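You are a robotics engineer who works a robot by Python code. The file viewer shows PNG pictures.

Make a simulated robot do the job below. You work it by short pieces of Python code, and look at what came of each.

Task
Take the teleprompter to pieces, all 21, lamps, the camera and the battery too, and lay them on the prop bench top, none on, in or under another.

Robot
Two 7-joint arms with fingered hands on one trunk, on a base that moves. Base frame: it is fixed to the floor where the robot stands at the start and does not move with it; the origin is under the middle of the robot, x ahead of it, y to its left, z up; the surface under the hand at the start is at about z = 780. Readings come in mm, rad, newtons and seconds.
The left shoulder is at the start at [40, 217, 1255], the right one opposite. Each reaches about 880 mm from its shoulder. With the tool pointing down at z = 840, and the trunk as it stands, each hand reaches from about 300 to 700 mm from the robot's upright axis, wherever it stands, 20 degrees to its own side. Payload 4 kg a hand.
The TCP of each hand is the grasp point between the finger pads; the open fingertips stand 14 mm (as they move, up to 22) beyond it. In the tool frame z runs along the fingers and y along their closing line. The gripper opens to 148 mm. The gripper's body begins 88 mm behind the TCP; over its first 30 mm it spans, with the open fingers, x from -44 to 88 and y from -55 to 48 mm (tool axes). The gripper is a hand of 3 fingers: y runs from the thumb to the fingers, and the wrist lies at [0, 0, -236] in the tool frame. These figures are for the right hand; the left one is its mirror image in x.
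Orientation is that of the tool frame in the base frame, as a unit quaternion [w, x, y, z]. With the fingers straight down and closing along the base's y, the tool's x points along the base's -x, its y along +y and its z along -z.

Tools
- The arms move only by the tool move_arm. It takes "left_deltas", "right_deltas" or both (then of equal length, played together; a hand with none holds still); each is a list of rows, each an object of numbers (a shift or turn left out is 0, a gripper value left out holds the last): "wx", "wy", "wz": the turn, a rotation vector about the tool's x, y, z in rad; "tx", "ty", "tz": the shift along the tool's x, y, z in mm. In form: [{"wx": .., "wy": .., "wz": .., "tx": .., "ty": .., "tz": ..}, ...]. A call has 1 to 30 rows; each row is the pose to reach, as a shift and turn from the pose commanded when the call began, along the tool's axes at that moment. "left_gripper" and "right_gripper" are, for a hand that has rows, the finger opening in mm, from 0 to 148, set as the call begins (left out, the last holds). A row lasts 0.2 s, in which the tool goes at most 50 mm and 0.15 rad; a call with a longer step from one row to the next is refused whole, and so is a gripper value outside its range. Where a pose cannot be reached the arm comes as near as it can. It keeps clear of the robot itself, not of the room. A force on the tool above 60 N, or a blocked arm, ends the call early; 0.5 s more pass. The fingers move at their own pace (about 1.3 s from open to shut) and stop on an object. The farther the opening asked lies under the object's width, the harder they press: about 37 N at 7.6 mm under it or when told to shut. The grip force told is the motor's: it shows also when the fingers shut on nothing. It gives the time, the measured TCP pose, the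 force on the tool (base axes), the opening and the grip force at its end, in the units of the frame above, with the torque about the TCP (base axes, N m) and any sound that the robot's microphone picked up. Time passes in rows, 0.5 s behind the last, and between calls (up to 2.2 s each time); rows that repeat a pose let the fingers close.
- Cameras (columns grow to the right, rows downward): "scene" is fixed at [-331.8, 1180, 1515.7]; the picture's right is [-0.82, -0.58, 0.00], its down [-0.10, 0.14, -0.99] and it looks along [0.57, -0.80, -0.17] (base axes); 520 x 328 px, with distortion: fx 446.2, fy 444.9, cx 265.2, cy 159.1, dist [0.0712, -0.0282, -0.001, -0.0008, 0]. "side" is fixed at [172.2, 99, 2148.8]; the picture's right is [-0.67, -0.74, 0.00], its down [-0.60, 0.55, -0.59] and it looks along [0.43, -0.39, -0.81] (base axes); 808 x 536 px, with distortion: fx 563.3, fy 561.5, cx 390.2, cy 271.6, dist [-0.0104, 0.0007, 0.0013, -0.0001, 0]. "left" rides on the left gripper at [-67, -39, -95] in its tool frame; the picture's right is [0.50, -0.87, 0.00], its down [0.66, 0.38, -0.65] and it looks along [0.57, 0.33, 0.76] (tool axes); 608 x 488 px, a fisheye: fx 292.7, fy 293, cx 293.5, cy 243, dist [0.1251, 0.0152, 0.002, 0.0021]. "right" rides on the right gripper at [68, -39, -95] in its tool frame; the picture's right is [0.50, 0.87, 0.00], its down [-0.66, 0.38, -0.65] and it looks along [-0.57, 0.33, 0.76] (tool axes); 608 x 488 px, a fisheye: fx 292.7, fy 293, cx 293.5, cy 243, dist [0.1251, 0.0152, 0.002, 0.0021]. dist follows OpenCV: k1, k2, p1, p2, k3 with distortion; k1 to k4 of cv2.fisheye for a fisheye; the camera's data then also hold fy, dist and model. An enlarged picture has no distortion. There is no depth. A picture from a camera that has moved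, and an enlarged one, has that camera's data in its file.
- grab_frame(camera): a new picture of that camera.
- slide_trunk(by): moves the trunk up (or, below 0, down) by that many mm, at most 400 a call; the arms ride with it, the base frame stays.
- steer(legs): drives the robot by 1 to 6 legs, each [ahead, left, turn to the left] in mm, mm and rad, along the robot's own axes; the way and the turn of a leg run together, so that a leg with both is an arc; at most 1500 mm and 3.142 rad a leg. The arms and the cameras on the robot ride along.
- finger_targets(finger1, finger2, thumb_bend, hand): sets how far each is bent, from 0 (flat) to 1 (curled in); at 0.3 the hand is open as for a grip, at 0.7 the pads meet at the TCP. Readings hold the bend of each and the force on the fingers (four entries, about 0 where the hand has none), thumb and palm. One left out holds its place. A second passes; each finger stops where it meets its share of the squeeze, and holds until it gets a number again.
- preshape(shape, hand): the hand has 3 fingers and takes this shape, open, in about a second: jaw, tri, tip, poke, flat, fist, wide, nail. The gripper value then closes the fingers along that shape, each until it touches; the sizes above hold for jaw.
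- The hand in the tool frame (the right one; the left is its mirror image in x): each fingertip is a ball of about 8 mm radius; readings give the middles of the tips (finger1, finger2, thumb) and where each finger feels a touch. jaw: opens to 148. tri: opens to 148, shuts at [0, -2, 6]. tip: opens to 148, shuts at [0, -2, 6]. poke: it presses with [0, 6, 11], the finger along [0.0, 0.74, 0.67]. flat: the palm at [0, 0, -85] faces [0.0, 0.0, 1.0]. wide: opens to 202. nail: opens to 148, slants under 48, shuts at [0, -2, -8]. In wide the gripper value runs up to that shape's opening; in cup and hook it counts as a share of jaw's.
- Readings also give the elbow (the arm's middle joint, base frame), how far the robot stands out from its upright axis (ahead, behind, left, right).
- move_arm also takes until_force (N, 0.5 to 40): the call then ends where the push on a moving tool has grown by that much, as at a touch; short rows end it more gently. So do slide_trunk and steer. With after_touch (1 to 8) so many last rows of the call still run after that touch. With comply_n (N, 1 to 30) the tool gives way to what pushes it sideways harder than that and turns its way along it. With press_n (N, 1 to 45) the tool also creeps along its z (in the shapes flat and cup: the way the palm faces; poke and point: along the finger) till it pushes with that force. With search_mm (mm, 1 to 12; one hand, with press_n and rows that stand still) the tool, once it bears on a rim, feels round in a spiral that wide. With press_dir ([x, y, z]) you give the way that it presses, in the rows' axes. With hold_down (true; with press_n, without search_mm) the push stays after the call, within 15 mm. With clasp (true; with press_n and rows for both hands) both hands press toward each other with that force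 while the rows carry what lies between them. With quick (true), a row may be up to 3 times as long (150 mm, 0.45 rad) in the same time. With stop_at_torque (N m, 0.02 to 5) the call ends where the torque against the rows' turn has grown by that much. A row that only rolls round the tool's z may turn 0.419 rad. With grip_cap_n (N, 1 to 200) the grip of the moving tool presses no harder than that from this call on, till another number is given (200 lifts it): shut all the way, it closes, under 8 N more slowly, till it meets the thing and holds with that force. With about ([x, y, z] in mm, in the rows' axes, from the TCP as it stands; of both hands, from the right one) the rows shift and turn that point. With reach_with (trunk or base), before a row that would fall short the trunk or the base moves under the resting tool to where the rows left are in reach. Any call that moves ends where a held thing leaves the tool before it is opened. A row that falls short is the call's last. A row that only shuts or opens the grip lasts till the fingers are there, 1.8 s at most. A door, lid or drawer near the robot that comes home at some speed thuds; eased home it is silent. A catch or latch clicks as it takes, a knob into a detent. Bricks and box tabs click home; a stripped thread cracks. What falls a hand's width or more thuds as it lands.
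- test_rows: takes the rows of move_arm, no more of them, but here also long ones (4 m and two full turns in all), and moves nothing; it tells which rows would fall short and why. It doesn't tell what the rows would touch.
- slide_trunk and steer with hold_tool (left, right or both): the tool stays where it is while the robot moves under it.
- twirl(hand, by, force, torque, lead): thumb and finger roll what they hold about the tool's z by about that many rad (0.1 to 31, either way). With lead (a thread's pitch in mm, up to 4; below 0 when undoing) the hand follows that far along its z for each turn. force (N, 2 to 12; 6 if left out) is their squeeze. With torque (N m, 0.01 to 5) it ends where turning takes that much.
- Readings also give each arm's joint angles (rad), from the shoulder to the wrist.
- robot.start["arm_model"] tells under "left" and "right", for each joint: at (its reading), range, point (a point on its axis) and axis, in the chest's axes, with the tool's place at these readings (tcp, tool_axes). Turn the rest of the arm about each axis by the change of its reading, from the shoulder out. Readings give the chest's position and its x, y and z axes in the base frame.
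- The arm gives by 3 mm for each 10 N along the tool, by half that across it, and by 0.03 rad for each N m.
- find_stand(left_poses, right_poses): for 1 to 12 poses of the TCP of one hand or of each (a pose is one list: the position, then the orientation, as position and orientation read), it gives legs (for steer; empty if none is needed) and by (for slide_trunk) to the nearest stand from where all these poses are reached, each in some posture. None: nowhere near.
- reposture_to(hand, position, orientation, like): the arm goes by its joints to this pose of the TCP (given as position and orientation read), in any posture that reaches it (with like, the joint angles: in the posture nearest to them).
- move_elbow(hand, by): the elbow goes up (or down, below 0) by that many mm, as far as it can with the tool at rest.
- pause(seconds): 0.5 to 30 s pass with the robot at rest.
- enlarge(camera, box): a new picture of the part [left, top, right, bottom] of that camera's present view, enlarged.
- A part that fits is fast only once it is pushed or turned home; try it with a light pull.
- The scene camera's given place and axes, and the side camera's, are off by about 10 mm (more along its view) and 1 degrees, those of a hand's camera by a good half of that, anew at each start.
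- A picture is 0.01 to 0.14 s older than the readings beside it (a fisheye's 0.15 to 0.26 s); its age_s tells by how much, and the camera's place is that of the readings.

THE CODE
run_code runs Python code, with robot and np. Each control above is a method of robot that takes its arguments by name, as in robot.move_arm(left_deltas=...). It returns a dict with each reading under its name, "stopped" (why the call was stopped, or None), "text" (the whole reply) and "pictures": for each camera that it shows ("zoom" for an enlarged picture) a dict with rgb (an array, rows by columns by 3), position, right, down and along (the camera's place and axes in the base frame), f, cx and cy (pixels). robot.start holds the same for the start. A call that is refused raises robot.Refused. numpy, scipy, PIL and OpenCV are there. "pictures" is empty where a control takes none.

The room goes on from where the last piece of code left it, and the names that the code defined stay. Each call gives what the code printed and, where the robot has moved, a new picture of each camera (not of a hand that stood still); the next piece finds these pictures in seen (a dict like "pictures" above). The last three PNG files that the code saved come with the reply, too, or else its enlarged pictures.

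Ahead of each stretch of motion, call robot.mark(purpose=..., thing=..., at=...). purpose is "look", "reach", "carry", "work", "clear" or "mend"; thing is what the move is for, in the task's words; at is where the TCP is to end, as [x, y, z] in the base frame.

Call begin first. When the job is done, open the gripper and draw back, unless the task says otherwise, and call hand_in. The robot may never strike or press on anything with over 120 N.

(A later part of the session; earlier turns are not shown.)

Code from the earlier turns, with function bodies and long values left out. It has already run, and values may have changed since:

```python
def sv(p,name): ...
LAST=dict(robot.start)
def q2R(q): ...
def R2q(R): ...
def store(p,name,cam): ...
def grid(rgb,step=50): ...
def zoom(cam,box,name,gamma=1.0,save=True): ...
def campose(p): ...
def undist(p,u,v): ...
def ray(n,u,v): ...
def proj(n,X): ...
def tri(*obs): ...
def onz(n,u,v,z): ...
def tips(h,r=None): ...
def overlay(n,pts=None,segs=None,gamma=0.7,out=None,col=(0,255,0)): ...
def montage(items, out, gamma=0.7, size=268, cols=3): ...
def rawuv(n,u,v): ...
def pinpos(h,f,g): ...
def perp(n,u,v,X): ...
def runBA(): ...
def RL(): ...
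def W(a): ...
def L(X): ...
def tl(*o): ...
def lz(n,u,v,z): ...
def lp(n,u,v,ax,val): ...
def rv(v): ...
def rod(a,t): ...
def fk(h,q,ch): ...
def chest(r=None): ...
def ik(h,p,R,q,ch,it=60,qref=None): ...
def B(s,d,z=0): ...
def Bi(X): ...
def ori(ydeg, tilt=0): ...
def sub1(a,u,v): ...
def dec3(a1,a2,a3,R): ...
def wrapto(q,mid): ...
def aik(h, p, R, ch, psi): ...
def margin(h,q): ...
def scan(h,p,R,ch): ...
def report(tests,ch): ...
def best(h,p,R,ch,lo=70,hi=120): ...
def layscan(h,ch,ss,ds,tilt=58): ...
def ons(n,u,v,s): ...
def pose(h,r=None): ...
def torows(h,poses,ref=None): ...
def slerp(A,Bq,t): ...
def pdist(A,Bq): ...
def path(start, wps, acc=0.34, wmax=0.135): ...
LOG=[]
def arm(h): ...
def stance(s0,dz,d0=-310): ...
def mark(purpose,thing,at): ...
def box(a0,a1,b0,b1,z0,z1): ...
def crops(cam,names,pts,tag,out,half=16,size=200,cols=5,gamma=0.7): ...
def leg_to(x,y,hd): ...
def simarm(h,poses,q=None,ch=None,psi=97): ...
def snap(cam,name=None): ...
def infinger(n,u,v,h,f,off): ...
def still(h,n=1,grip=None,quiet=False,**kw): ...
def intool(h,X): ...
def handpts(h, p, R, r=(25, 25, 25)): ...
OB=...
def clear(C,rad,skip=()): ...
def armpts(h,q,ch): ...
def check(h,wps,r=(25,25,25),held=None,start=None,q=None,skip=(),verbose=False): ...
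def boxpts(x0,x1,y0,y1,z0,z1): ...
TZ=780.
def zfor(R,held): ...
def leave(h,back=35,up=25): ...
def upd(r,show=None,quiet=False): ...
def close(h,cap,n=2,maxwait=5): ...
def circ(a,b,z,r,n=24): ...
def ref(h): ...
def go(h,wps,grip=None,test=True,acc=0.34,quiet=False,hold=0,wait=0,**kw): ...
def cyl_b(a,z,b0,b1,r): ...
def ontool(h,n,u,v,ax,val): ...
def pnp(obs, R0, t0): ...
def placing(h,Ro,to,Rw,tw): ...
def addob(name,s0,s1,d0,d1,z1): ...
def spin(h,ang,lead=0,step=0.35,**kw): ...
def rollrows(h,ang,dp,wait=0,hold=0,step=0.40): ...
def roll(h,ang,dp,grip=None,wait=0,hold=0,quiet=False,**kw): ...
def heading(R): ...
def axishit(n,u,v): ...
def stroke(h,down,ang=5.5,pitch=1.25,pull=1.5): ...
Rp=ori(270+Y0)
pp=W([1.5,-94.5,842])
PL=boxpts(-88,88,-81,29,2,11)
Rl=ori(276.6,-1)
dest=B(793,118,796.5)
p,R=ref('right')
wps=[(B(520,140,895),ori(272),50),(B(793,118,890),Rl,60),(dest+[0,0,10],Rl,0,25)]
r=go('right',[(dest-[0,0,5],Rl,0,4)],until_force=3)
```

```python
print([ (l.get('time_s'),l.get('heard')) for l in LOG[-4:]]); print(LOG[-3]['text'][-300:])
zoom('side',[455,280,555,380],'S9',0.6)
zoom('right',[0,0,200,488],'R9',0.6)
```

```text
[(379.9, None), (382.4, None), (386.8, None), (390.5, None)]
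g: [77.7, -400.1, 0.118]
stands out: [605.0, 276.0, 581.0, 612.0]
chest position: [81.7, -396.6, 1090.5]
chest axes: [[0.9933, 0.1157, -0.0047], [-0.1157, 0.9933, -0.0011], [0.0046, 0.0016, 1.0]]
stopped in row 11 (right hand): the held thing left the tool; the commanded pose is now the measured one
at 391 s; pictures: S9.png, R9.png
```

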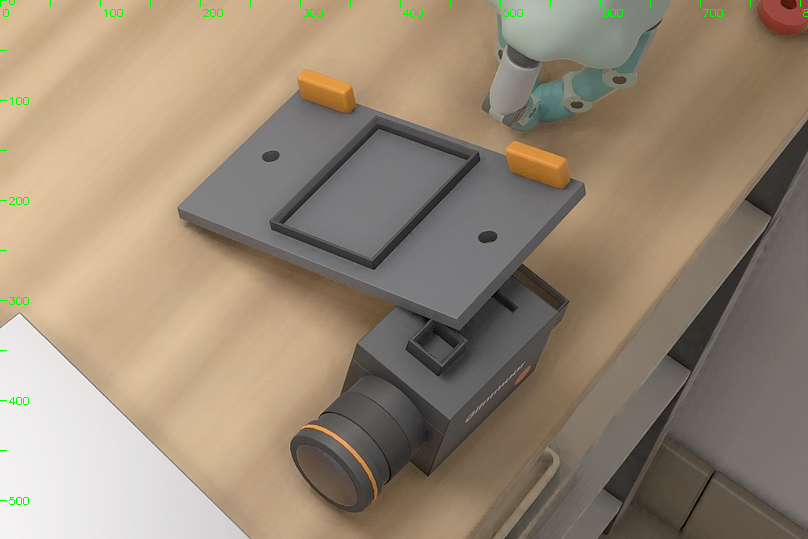

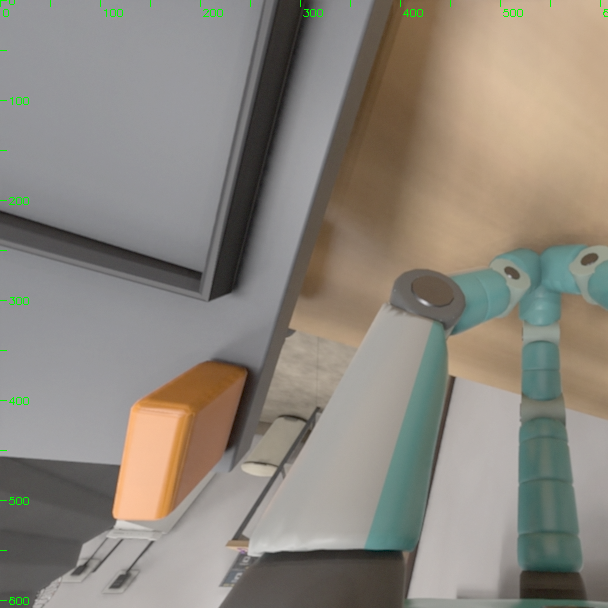

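```python
Rpl,tpl,e=pnp([('S9',178,207,[87.7,54.7,0]),('S9',458,320,[-87.7,54.7,0]),('S9',585,182,[-87.7,-54.7,0]),('S9',270,156,[68,0,0]),('S9',488,237,[-68,0,0]),('R9',232,471,[-87.7,-54.7,0]),('R9',205,301,[-31.5,-46,7]),('S9',479,151,[-31.5,-46,7])],rv([0,0,.2])@rv([0,.4,0]),B(690,130,820))
print(Bi(tpl),e,Rpl.round(2).tolist())
M=lambda x: np.array(x,float)@Rpl.T+tpl
print('bottom corners',Bi(M([[87.7,54.7,-6],[87.7,-54.7,-6],[-87.7,54.7,-6],[-87.7,-54.7,-6]])))
def mbox(F,a0,a1,b0,b1,z0,z1):
    c=F([[a,b,z] for a in(a0,a1) for b in(b0,b1) for z in(z0,z1)])
    return [(c[i],c[j]) for i in range(8) for j in range(i+1,8) if bin(i^j).count('1')==1]
sg=mbox(M,-87.7,87.7,-54.7,54.7,-6,0)+mbox(M,-82,-50,-53,-45,0,15)+mbox(M,50,82,-53,-45,0,15)+mbox(M,-31.5,31.5,-46,45,0,7)
overlay('S9',segs=sg,gamma=0.6,out='o1'); overlay('R9',segs=sg,gamma=0.6,out='o2')
print('camera top corners',[Bi(onz('S9',u,v,841.5)) for u,v in [(358,343),(450,421),(560,318)]])
print('battery',[Bi(onz('side0',u,v,823)) for u,v in [(517,262),(533,263)]])
```

```text
[662.5 137.4 826.4] 0.6684612855264356 [[0.9, -0.09, 0.42], [0.1, 0.99, -0.01], [-0.42, 0.05, 0.91]]
bottom corners [[607.9 216.2 787.2]
 [717.2 213.1 781.7]
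 [607.1  56.7 860.3]
 [716.3  53.6 854.8]]
camera top corners [array([578.3,  92.8, 841.5]), array([572.7,  35.3, 841.5]), array([655.2,  26.2, 841.5])]
battery [array([851.4, 207.1, 823. ]), array([879.5, 169.8, 823. ])]
at 391 s; pictures: o1.png, o2.png
```

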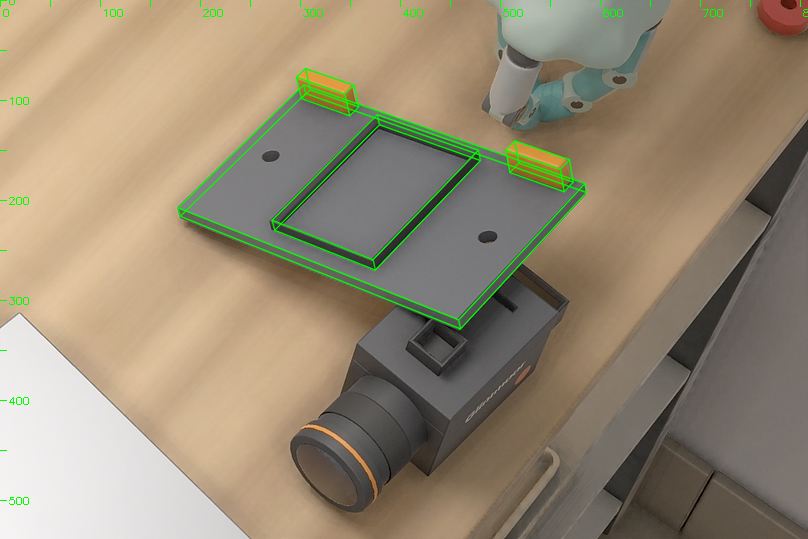

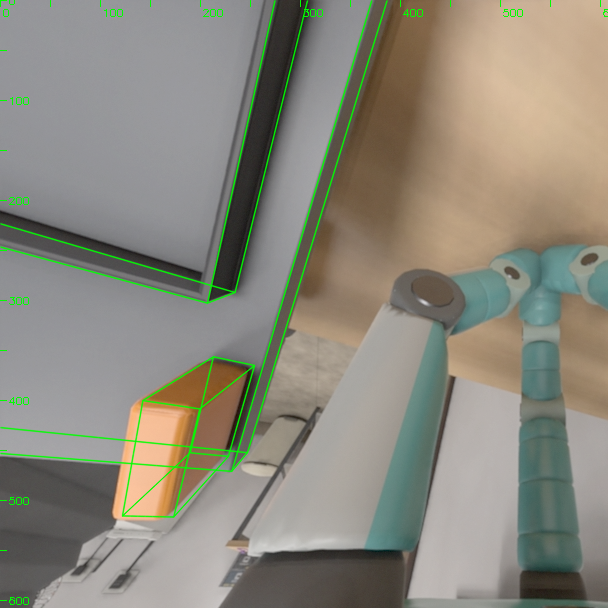

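```python
addob('battery',851,884,168,210,825); addob('camera',528,688,26,93,853)
Rt=np.c_[Rpl[:,0],-Rpl[:,1],-Rpl[:,2]]; print(np.linalg.det(Rt),heading(Rt))
pt=M([-66,-51.5,16.8]); hv=M([-66,-51.5,48])
p,R=ref('right')
wps=[(B(797,117,880),R,35,30),(M([-66,-60,70]),Rt,20),(hv,Rt,0,20)]
_=check('right',wps,(26,26,26))
mark('mend','camera plate',pt)
r=go('right',wps,grip=38); arm('right')
zoom('right',[170,60,470,360],'R8',0.6,save=False)
overlay('R8',segs=sg,gamma=0.6)
```

```text
1.0000000000000002 274.9738613168133
9 rows; {'hand-battery': (21, 0), 'hand-camera': (29, 8), 'hand-table': (7, 0)}
 unreachable 0 min margin 0.23 min|q6| 1.5 max q2 1.22 max step 0.15 end [1.95, 0.97, -2.1, 1.61, -1.8, 2.09, -1.72]
t=392.8 right loc [  -5.8 -407.   894.3] bench [713.9  95.7] F [-0.3, 0.7, -0.1] open 36.6 grip 0.0 ff [0.0, 0.0, 0.1] stop None
right q [1.934, 0.991, -2.053, 1.649, -1.833, 2.115, -1.686] elbow [ 855.   -55.9 1157.7] tips [[24.5, 13.5, 5.4], [-23.6, 12.9, 5.4], [-0.4, -26.9, 6.4]] chest z 1091.6
at 393 s; pictures: scene, right, side, R8.png
```

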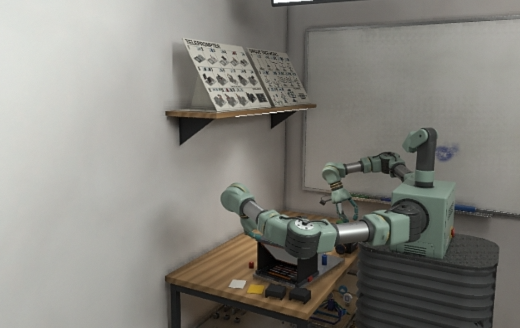

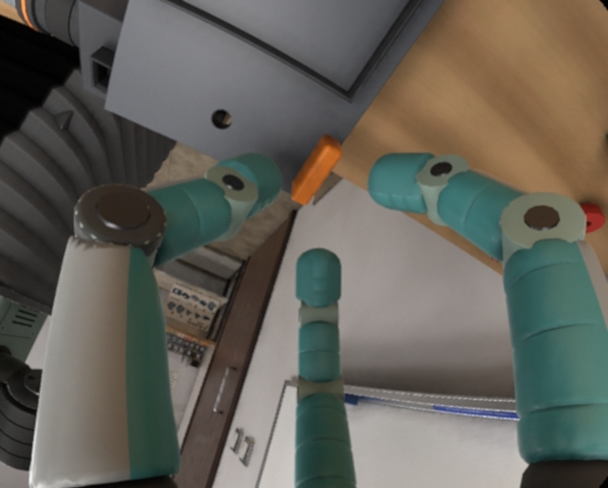

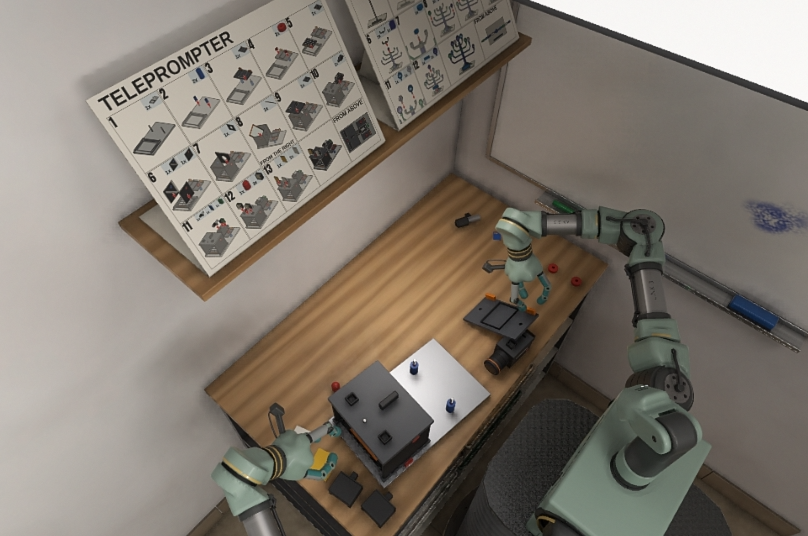

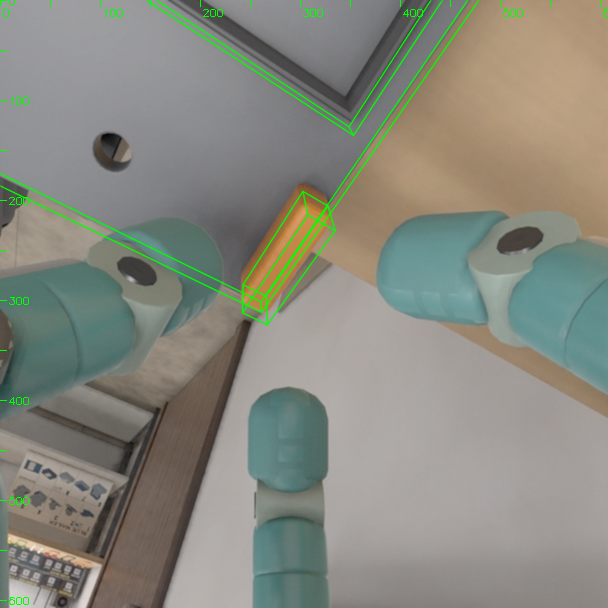

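```python
Rpl,tpl,e=pnp([('S9',178,207,[87.7,54.7,0]),('S9',458,320,[-87.7,54.7,0]),('S9',585,182,[-87.7,-54.7,0]),('S9',270,156,[68,0,0]),('S9',488,237,[-68,0,0]),('R9',232,471,[-87.7,-54.7,0]),('R9',205,301,[-31.5,-46,7]),('S9',479,151,[-31.5,-46,7]),
  ('R8',349,124,[-31.5,-46,7]),('R8',330,220,[-50,-53,15]),('R8',259,317,[-82,-53,15]),('R8',112,150,[-68,0,0])],Rpl,tpl)
print(Bi(tpl),e,Bi(M([[87.7,54.7,-6],[87.7,-54.7,-6]])))
Rt=np.c_[Rpl[:,0],-Rpl[:,1],-Rpl[:,2]]; pt=M([-65,-51.5,15.5])
r=go('right',[(pt,Rt,0,10)],until_force=2.5)
r=close('right',24)
zoom('right',[190,100,440,350],'R8',0.6)
zoom('side',[455,280,555,380],'S9b',0.6)
```

```text
[662.1 137.8 825.5] 2.3668378014826206 [[608.2 216.7 785.7]
 [717.5 213.1 781. ]]
t=395.1 right loc [ -18.3 -407.5  864.3] bench [712.6  83.2] F [-0.3, -0.3, 0.4] open 37.4 grip 0.0 ff [0.0, 0.0, 1.5] stop None
  extra {'right_touch': [None, None, [1.6, -29.0, 14.7]]}
t=396.4 right loc [ -17.7 -407.5  863.8] bench [712.7  83.8] F [0.57, -0.11, 1.35] open 12.8 grip 24.0 ff [2.5, 3.0, 6.6] stop None
  extra {'right_touch': [[14.2, 3.4, 5.2], [-11.1, 2.1, 5.7], [-0.1, -9.8, 8.7]]}
  tips [[15.5, 9.6, 4.8], [-10.9, 7.9, 6.1], [0.1, -12.9, 6.1]]
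at 396 s; pictures: scene, right, side, R8.png, S9b.png
```

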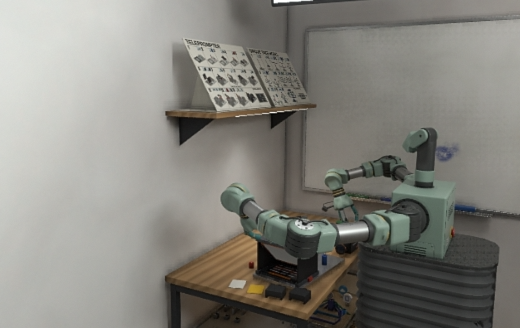

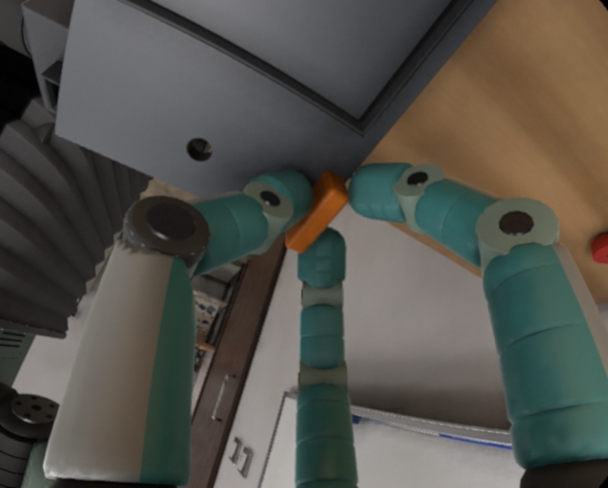

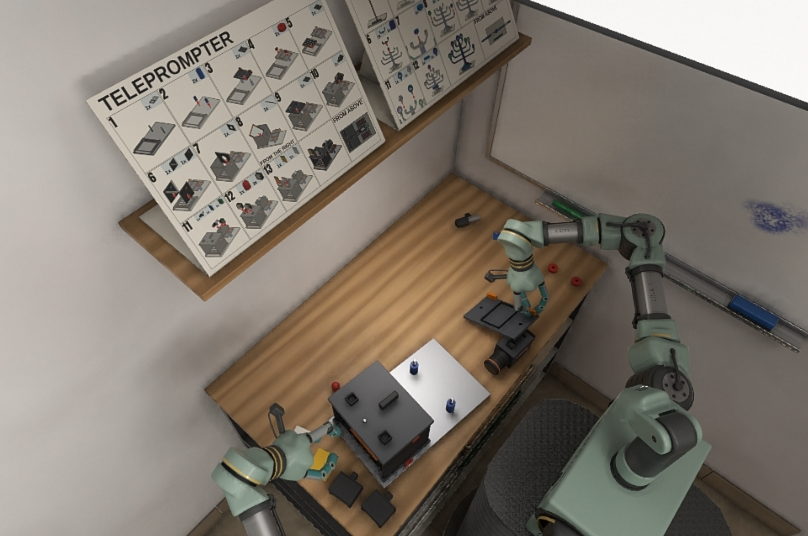

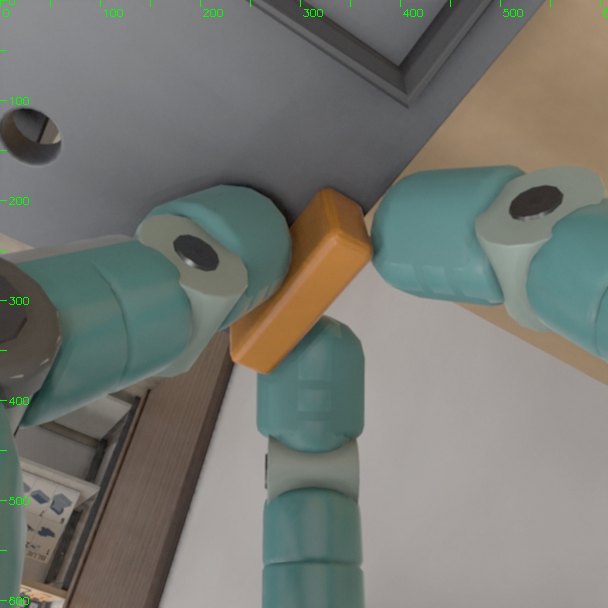

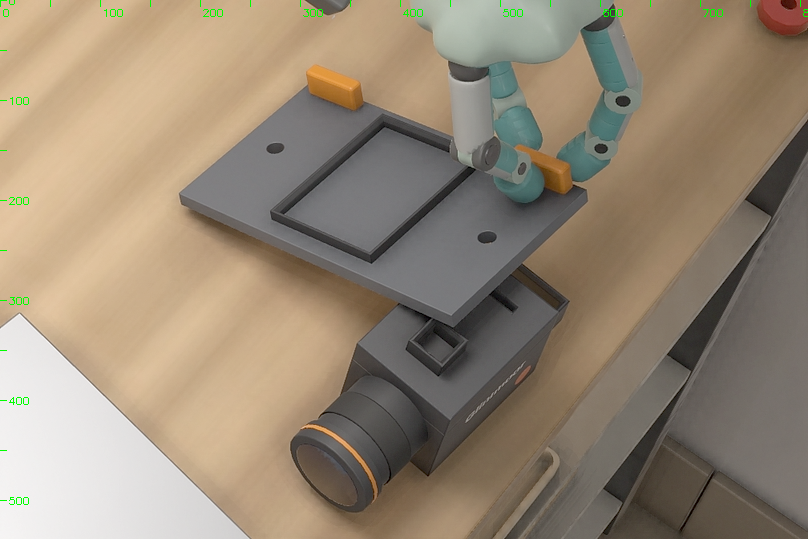

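```python
r=upd(robot.pause(seconds=0.6),show='right'); print(LAST['right_fingertips'])
zoom('right',[130,0,490,360],'R8',0.6)
zoom('side',[455,280,555,380],'S9b',0.6)
```

```text
t=397.0 right loc [ -17.5 -407.7  863.7] bench [712.9  84. ] F [0.43, 0.59, 1.62] open 13.6 grip 24.0 ff [17.2, 19.5, 26.0] stop None
  extra {'right_touch': [[4.1, 3.7, 3.3], [-3.2, 3.3, 3.3], [-0.9, -8.2, 5.1]]}
[[6.5, 7.9, 1.3], [-4.8, 7.2, 3.1], [-0.6, -11.8, 5.0]]
at 397 s; pictures: scene, side, R8.png, S9b.png
```

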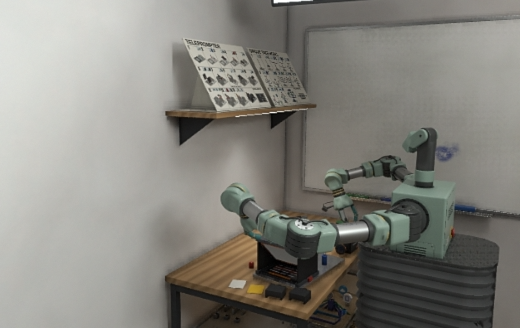

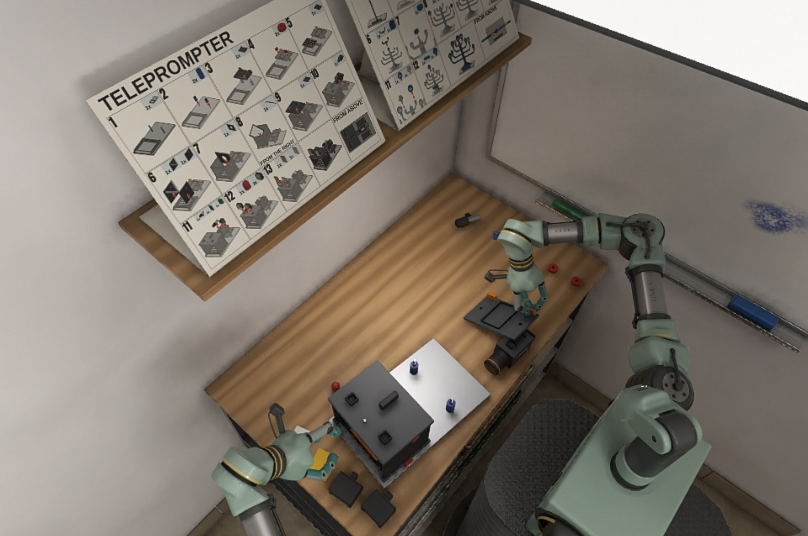

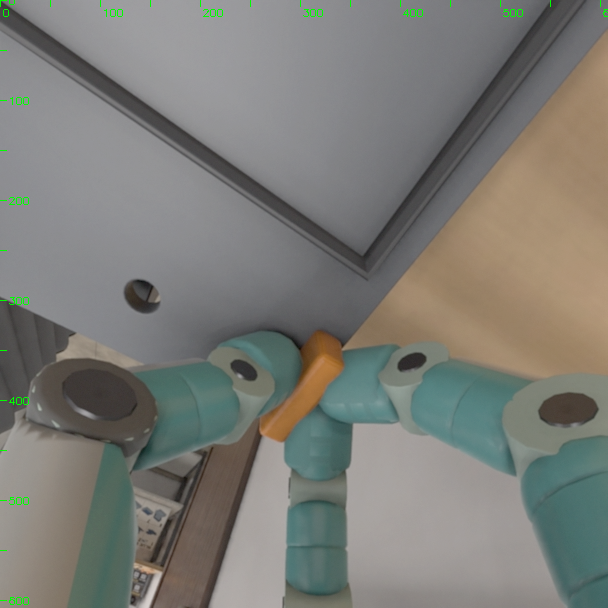

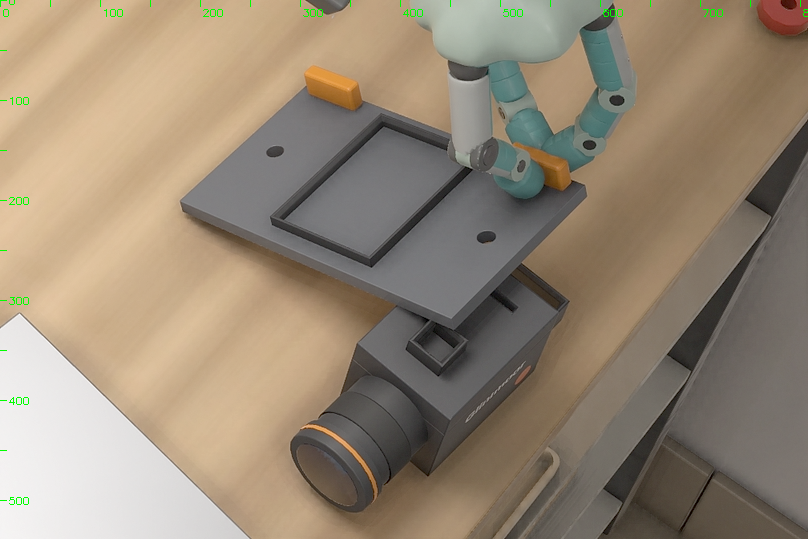

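```python
Rpl,tpl,e=pnp([('S9b',180,202,[87.7,54.7,0]),('S9b',452,320,[-87.7,54.7,0]),('S9b',585,185,[-87.7,-54.7,0]),('S9b',275,152,[68,0,0]),('S9b',486,237,[-68,0,0]),('R8',367,278,[-31.5,-46,7]),('R8',142,296,[-68,0,0])],Rpl,tpl)
print(Bi(tpl),e,Bi(M([[87.7,54.7,-6],[87.7,-54.7,-6],[-87.7,54.7,-6],[-87.7,-54.7,-6]])))
def platepose(s,d,el,yaw=6.6):
    # far bottom edge's middle at (s,d) on the bench, near end raised by el degrees
    R=rv([0,0,np.radians(yaw)])@rv([0,np.radians(el),0]); return R,B(s,d,TZ+0.3)-R@[87.7,0,-6]
def handfor(Rw,tw):
    p,R=pose('right'); D=Rw@Rpl.T; return tw+D@(p-tpl),D@R
k1=handfor(*platepose(668,216,30,9)); k2=handfor(*platepose(768,214,28)); 
print(Bi(k1[0]),Bi(k2[0]))
_=check('right',[(*k1,6,8),(*k2,0,14)],(10,10,12))
mark('mend','camera plate',handfor(*platepose(768,212,0))[0])
r=go('right',[(*k1,6,8),(*k2,0,14)]); print(LAST['right_fingertips'])
zoom('side',[455,250,575,380],'S9b',0.6)
```

```text
[664.5 138.2 824.4] 1.182751498379642 [[613.1 218.3 783.5]
 [722.3 211.7 780. ]
 [606.   59.7 858. ]
 [715.2  53.1 854.5]]
[723.3  97.7 874.4] [818.3  90.3 870.2]
13 rows; {'hand-camera': (0, 0)}
 unreachable 0 min margin 0.48 min|q6| 2.02 max q2 1.05 max step 0.07 end [1.86, 1.05, -2.09, 1.4, -2.06, 2.26, -2.13]
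t=400.7 right loc [   2.8 -512.5  869.9] bench [819.5  88.9] F [0.1, -0.3, -1.6] open 12.4 grip 24.3 ff [0.0, 0.0, 21.3] stop None
  extra {'right_touch': [None, None, [1.1, -8.4, 5.0]]}
[[6.5, 6.5, 1.5], [-4.2, 6.3, 2.9], [-0.9, -13.3, 5.5]]
at 401 s; pictures: scene, right, side, S9b.png
```

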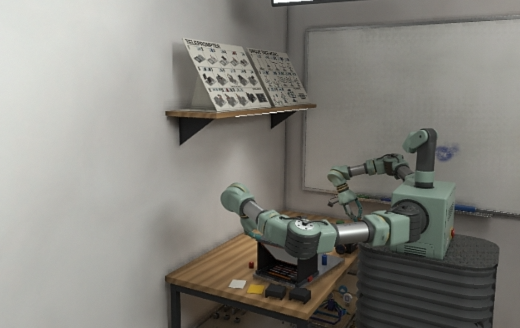

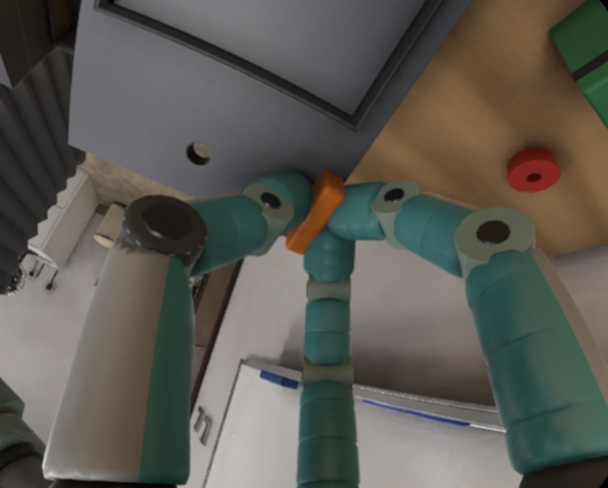

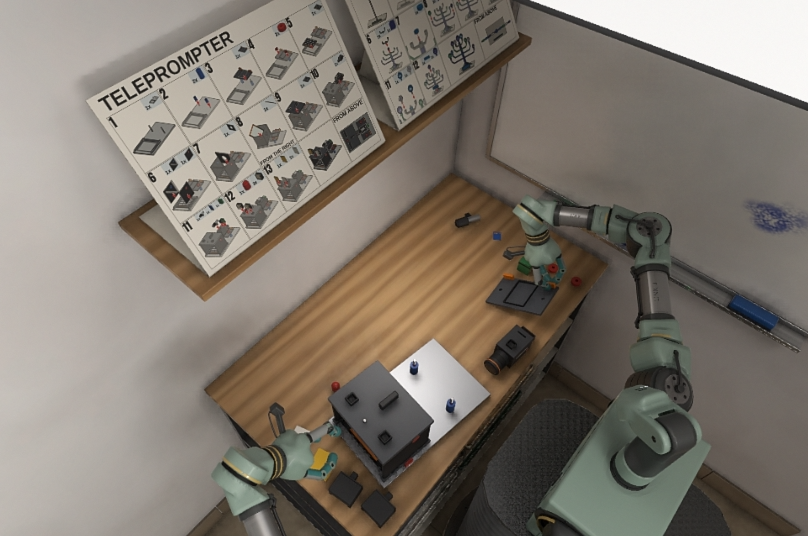

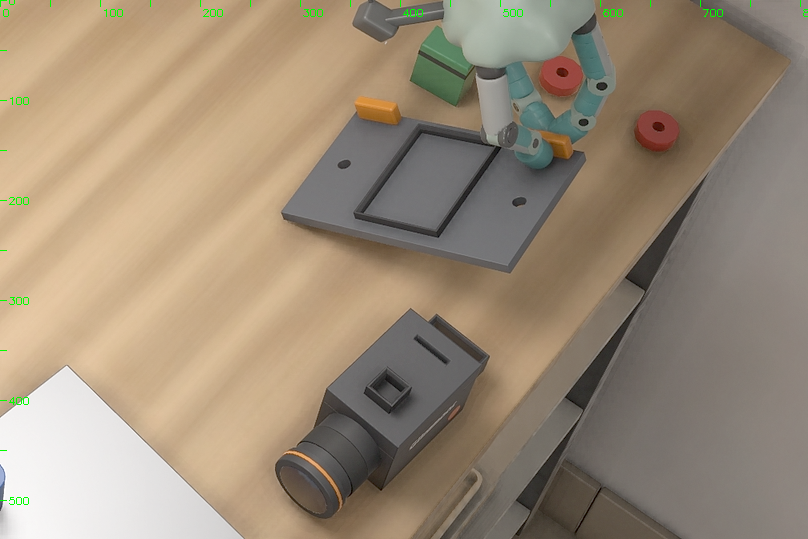

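```python
zoom('right',[130,0,490,360],'R8',0.6)
Rpl,tpl,e=pnp([('S9b',281,213,[87.7,54.7,0]),('S9b',510,267,[-87.7,54.7,0]),('S9b',585,153,[-87.7,-54.7,0]),('S9b',344,164,[68,0,0]),('S9b',519,202,[-68,0,0])],*platepose(768,214,28))
print(Bi(tpl),e,Bi(M([[87.7,54.7,-6],[87.7,-54.7,-6],[-87.7,54.7,-6],[-87.7,-54.7,-6]])))
print(proj('R8',M([[-68,0,0],[-31.5,-46,7]])))
```

```text
[761.2 133.6 828. ] 0.8097983270139911 [[699.5 203.5 783. ]
 [808.4 214.1 783.2]
 [714.5  47.6 862.1]
 [823.4  58.3 862.3]]
[[135.9 312. ]
 [351.5 282.4]]
at 401 s; pictures: R8.png
```

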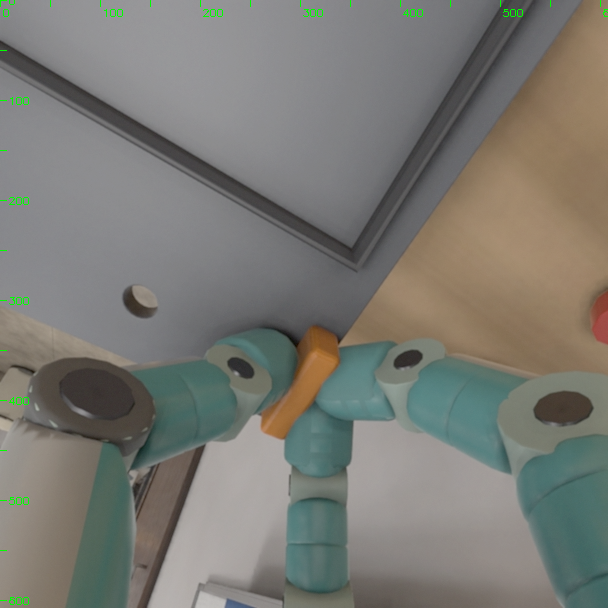

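```python
Rpl,tpl,e=pnp([('S9b',281,213,[87.7,54.7,0]),('S9b',510,267,[-87.7,54.7,0]),('S9b',585,153,[-87.7,-54.7,0]),('S9b',344,164,[68,0,0]),('S9b',519,202,[-68,0,0]),('R8',358,270,[-31.5,-46,7]),('R8',140,301,[-68,0,0])],Rpl,tpl)
c=Bi(M([87.7,0,-6])); print(c,e)
ks=[handfor(*platepose(c[0]+1,c[1]+1,el,11)) for el in (20,12,4,-2)]
_=check('right',[(*k,20,16) for k in ks[:3]],(10,10,12))
r=go('right',[(*k,20,16) for k in ks[:3]])
if not r['stopped']: r=go('right',[(*ks[3],0,4)],until_force=3)
arm('right')
zoom('side',[455,250,575,380],'S9b',0.6)
```

```text
[755.  209.5 780.6] 1.2964842468751776
10 rows; {'hand-table': (18, 9)}
 unreachable 0 min margin 0.12 min|q6| 1.58 max q2 1.33 max step 0.09 end [2.18, 1.33, -2.45, 1.84, -1.91, 1.58, -1.64]
t=403.2 right loc [ -20.  -515.   814.7] bench [818.7  65.9] F [0.0, -0.6, -0.9] open 12.4 grip 24.2 ff [0.0, 0.0, 21.3] stop None
  extra {'right_touch': [None, None, [-0.4, -8.7, 5.0]]}
t=405.7 right loc [ -24.6 -516.4  801. ] bench [819.5  61.2] F [0.6, 0.4, -0.9] open 12.3 grip 24.6 ff [0.0, 0.0, 21.3] stop stopped in row 10 (right hand): the force on the tool changed by as much as was asked; the commanded pose now 
  extra {'right_touch': [None, None, [-0.8, -7.8, 5.1]]}
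right q [1.831, 1.459, -2.023, 1.934, -2.068, 1.621, -1.613] elbow [ 925.7 -199.2 1095.8] tips [[6.5, 6.5, 1.5], [-3.9, 7.2, 3.2], [-0.9, -13.3, 5.5]] chest z 1089.4
at 406 s; pictures: scene, right, side, S9b.png
```

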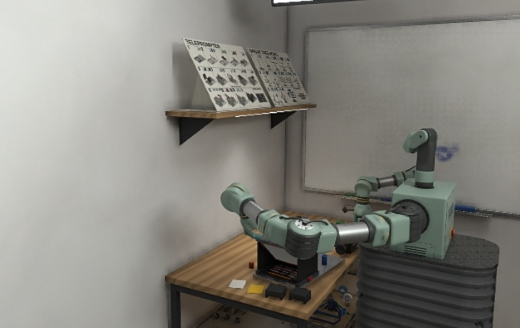

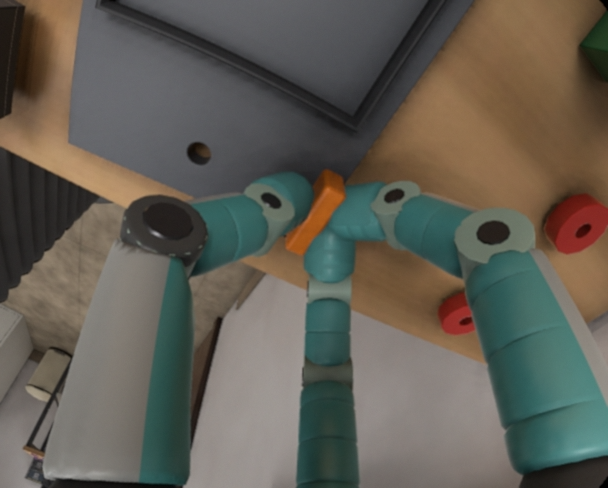

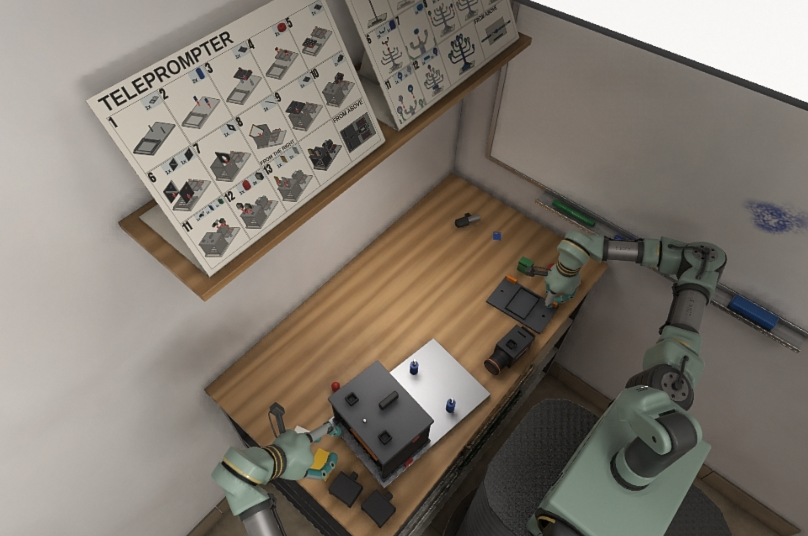

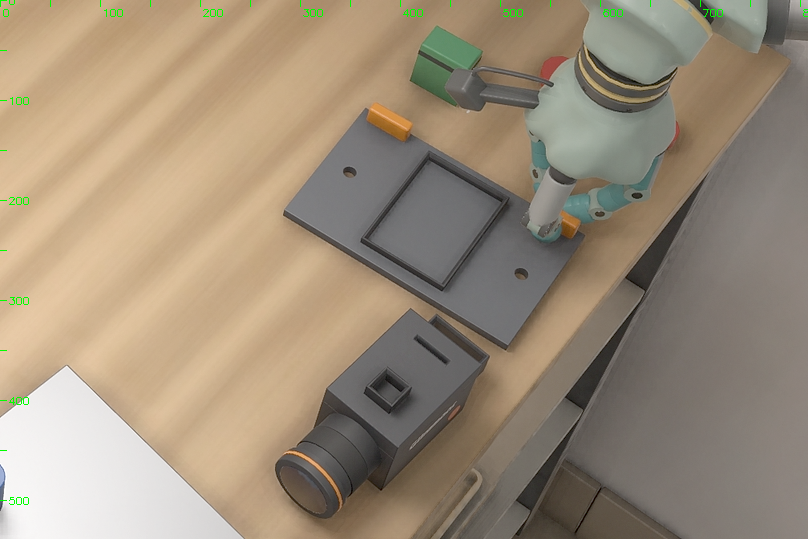

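```python
print('plate corners',[Bi(onz('S9b',u,v,786)) for u,v in [(284,212),(508,346),(584,234),(366,108)]])
addob('camplate',697,826,32,214,802)
p,R=ref('right'); mark('clear','camera plate',p+[0,0,60])
Rs=ori(240); ps_=W([69,-73,826]); hv=W([69,-73,885])
wps=[(p+[0,0,70],R,35,30),(B(640,160,905),ori(262),60),(hv,Rs,0,35)]
_=check('right',wps,(26,26,26))
mark('reach','far spacer',ps_)
r=go('right',wps,grip=36,wait=2); arm('right')
zoom('right',[230,80,410,260],'R8',0.6,save=False)
overlay('R8',pts=W([[69,-73,855.6]]),segs=circ(69,-73,832.5,9)+circ(69,-73,792,9),gamma=0.6)
zoom('side',[395,350,475,425],'S5b',0.6)
```

```text
plate corners [array([702.4, 205.4, 786. ]), array([714.8,  30.7, 786. ]), array([825.,  39., 786.]), array([813.6, 212.9, 786. ])]
16 rows; {'hand-plate': (14, 15), 'hand-camera': (27, 4), 'hand-camplate': (-7, 0), 'hand-table': (15, 0)}
 unreachable 0 min margin 0.24 min|q6| 1.67 max q2 1.46 max step 0.34 end [1.69, 0.29, -1.67, 1.49, -2.03, 1.84, -0.33]
t=411.5 right loc [ 69.7 -75.5 888.1] bench [396.8 218.5] F [0.3, -0.9, -0.2] open 36.9 grip 0.0 ff [0.0, 0.0, 0.1] stop None
right q [1.707, 0.311, -1.667, 1.538, -2.032, 1.831, -0.288] elbow [ 649.6   88.  1135.4] tips [[21.5, 12.8, 6.0], [-22.1, 12.8, 5.1], [0.1, -25.7, 5.8]] chest z 1091.0
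at 411 s; pictures: scene, right, side, R8.png, S5b.png
```

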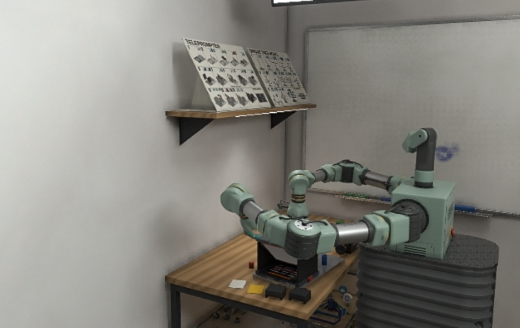

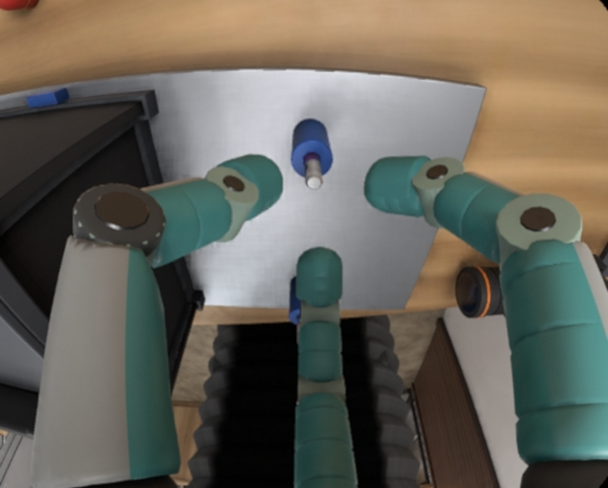

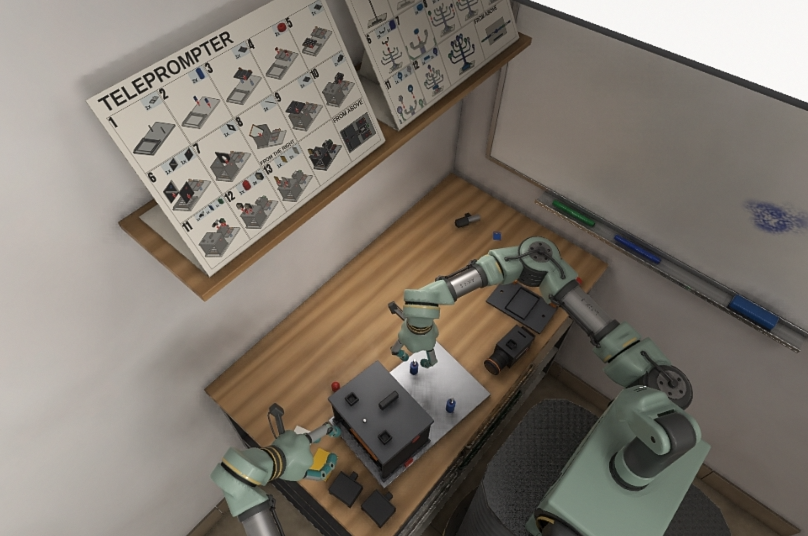

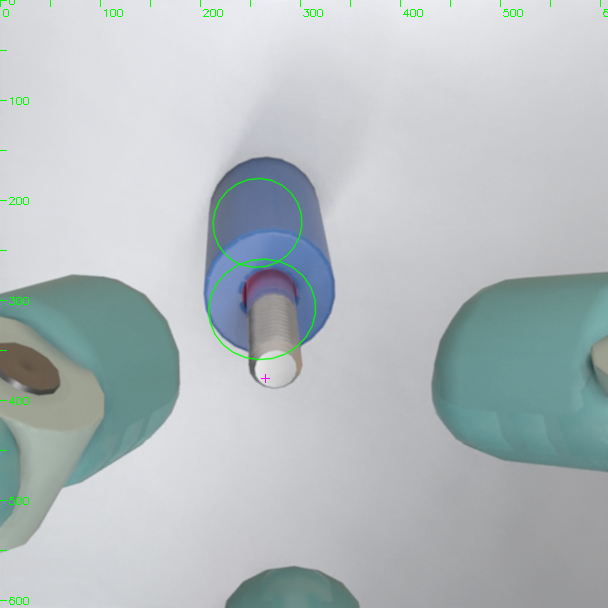

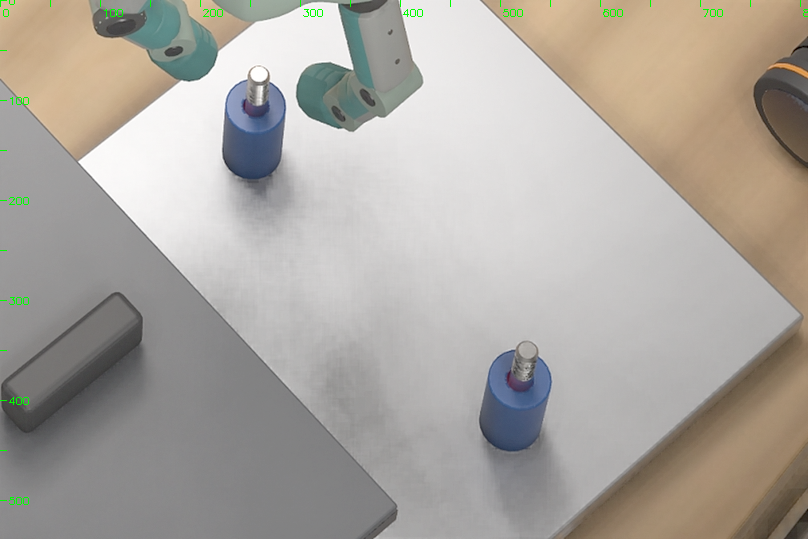

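```python
X,e=tl(('R8',275,369),('S5b',259,74)); Xs,e2=tl(('R8',270,292),('S5b',255,104)); Xn=lz('S5b',527,350,855.4); print(X,e,Xs,e2,Xn,lz('S5b',259,74,855.4))
ps_=W([(X[0]+Xs[0])/2,(X[1]+Xs[1])/2,825]); mark('reach','far spacer',ps_)
r=go('right',[(ps_+[0,0,40],Rs,10,25),(ps_,Rs,0,20)],until_force=3)
if not r['stopped']:
    r=close('right',10)
    mark('carry','far spacer',B(412,305,813))
    p,R=ref('right'); zg=pose('right')[0][2]
    r=go('right',[(p+[0,0,74],R,0,20)],until_force=8); print(LAST['right_fingertips'],LAST['right_torque'])
zoom('right',[230,110,410,290],'R8',0.6)
zoom('side',[385,335,475,425],'S5b',0.6)
```

```text
[ 69.9 -73.9 853.7] [0.7 0.7] [ 70.7 -73.9 828.2] [0.5 0.5] [-66.7 -73.  855.4] [ 69.4 -72.6 855.4]
t=414.4 right loc [ 69.3 -73.9 827.5] bench [395.2 218.4] F [-0.2, -0.1, 0.2] open 36.9 grip 0.2 ff [0.0, 0.0, 0.0] stop None
t=415.8 right loc [ 69.6 -73.8 827.4] bench [395.2 218.7] F [0.34, 0.19, -0.05] open 18.8 grip 7.1 ff [5.7, 5.2, 6.9] stop None
  extra {'right_touch': [[8.3, 2.7, 4.8], [-10.2, 4.7, 5.1], [0.4, -12.0, 5.4]]}
  tips [[12.0, 6.7, 5.3], [-14.0, 9.1, 5.4], [-1.0, -16.9, 6.0]]
t=419.3 right loc [ 68.3 -74.9 902.1] bench [396.1 217.2] F [-0.7, -0.3, 0.7] open 20.0 grip 7.1 ff [5.5, 5.0, 7.6] stop None
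  extra {'right_touch': [[8.1, 1.9, 3.8], [-9.8, 3.9, 5.8], [0.2, -12.3, 5.4]]}
[[11.8, 5.8, 4.5], [-13.6, 8.1, 5.7], [-0.5, -17.9, 5.9]] [0.0, -0.01, -0.01]
at 419 s; pictures: scene, right, side, R8.png, S5b.png
```

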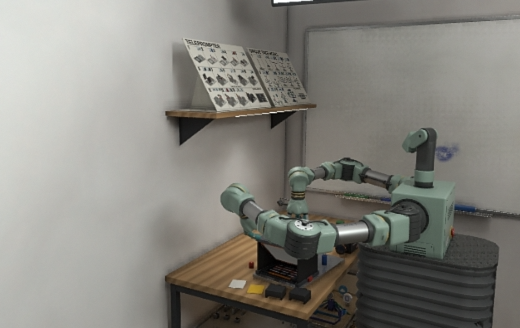

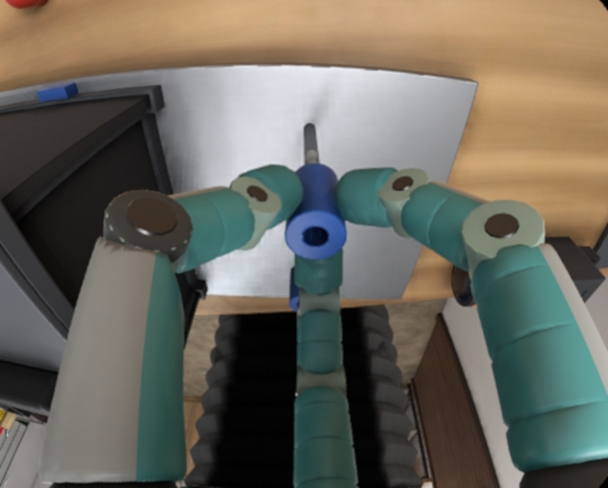

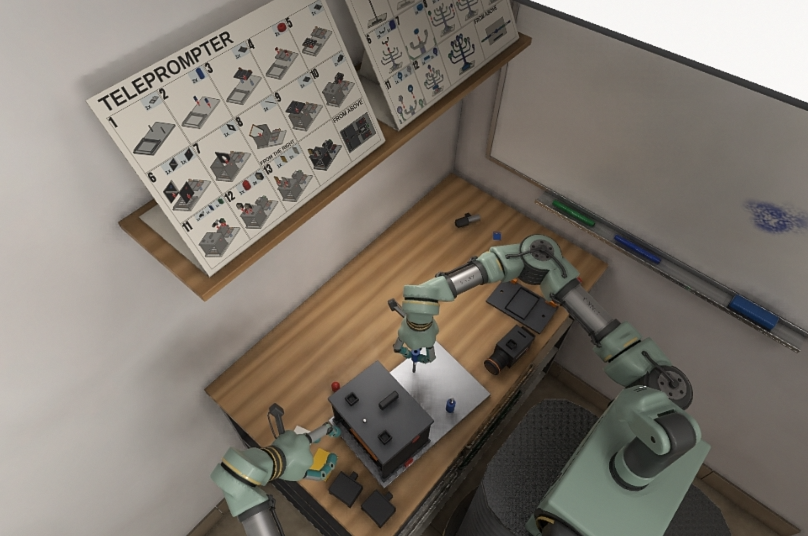

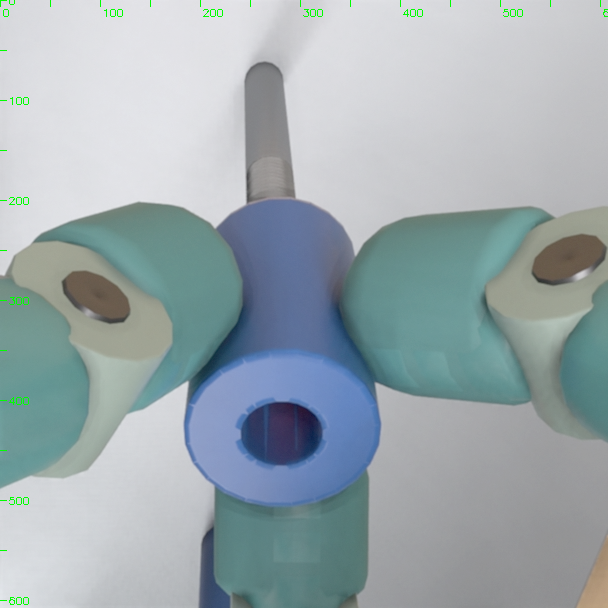

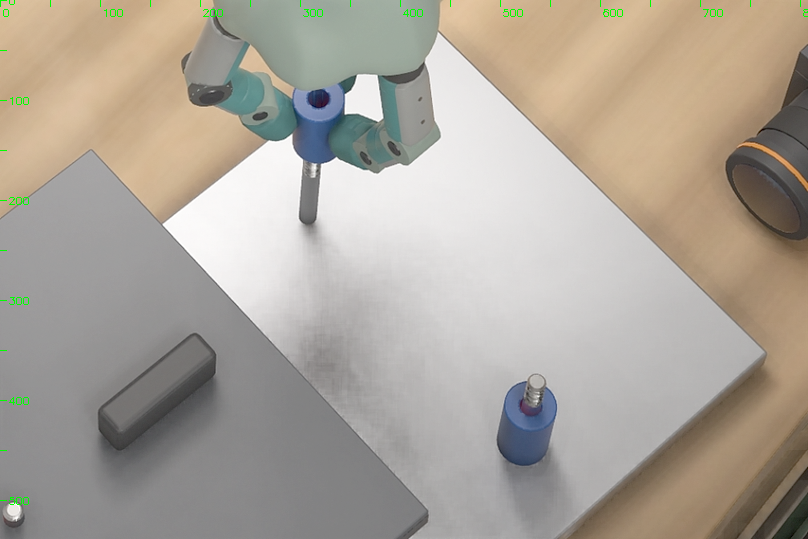

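```python
def must(r):
    if r['stopped']: raise RuntimeError(r['stopped'])
    return r
SP=boxpts(-11,11,-11,11,-5,zg-792)
dest=B(418,302,TZ+zg-792)
wps=[(B(418,302,900),Rs,35),(dest+[0,0,9],Rs,0,25)]
_=check('right',wps,(17,17,17),SP)
must(go('right',wps))
r=go('right',[(dest-[0,0,4],Rs,0,4)],until_force=2.5)
zoom('side',[370,310,450,390],'S5b',0.6)
```

```text
7 rows; {'hand-plate': (15, 6), 'hand-table': (29, 6), 'held-plate': (10, 0), 'held-table': (9, 6)}
 unreachable 0 min margin 0.6 min|q6| 1.75 max q2 0.3 max step 0.18 end [1.57, 0.2, -1.7, 1.05, -2.04, 1.75, -0.63]
t=421.0 right loc [155.7 -83.3 825.5] bench [417.1 302.5] F [0.6, -0.1, -0.4] open 18.9 grip 6.8 ff [5.6, 4.8, 8.2] stop None
  extra {'right_touch': [[9.0, 1.7, 5.5], [-10.6, 3.9, 4.8], [-0.5, -12.2, 5.8]]}
t=422.2 right loc [156.2 -85.6 813.3] bench [419.5 302.7] F [0.0, 0.5, 0.3] open 18.9 grip 6.9 ff [5.5, 4.7, 8.2] stop None
  extra {'right_touch': [[7.7, 1.3, 4.7], [-10.8, 4.2, 5.9], [0.1, -12.0, 6.3]]}
at 422 s; pictures: scene, right, side, S5b.png
```

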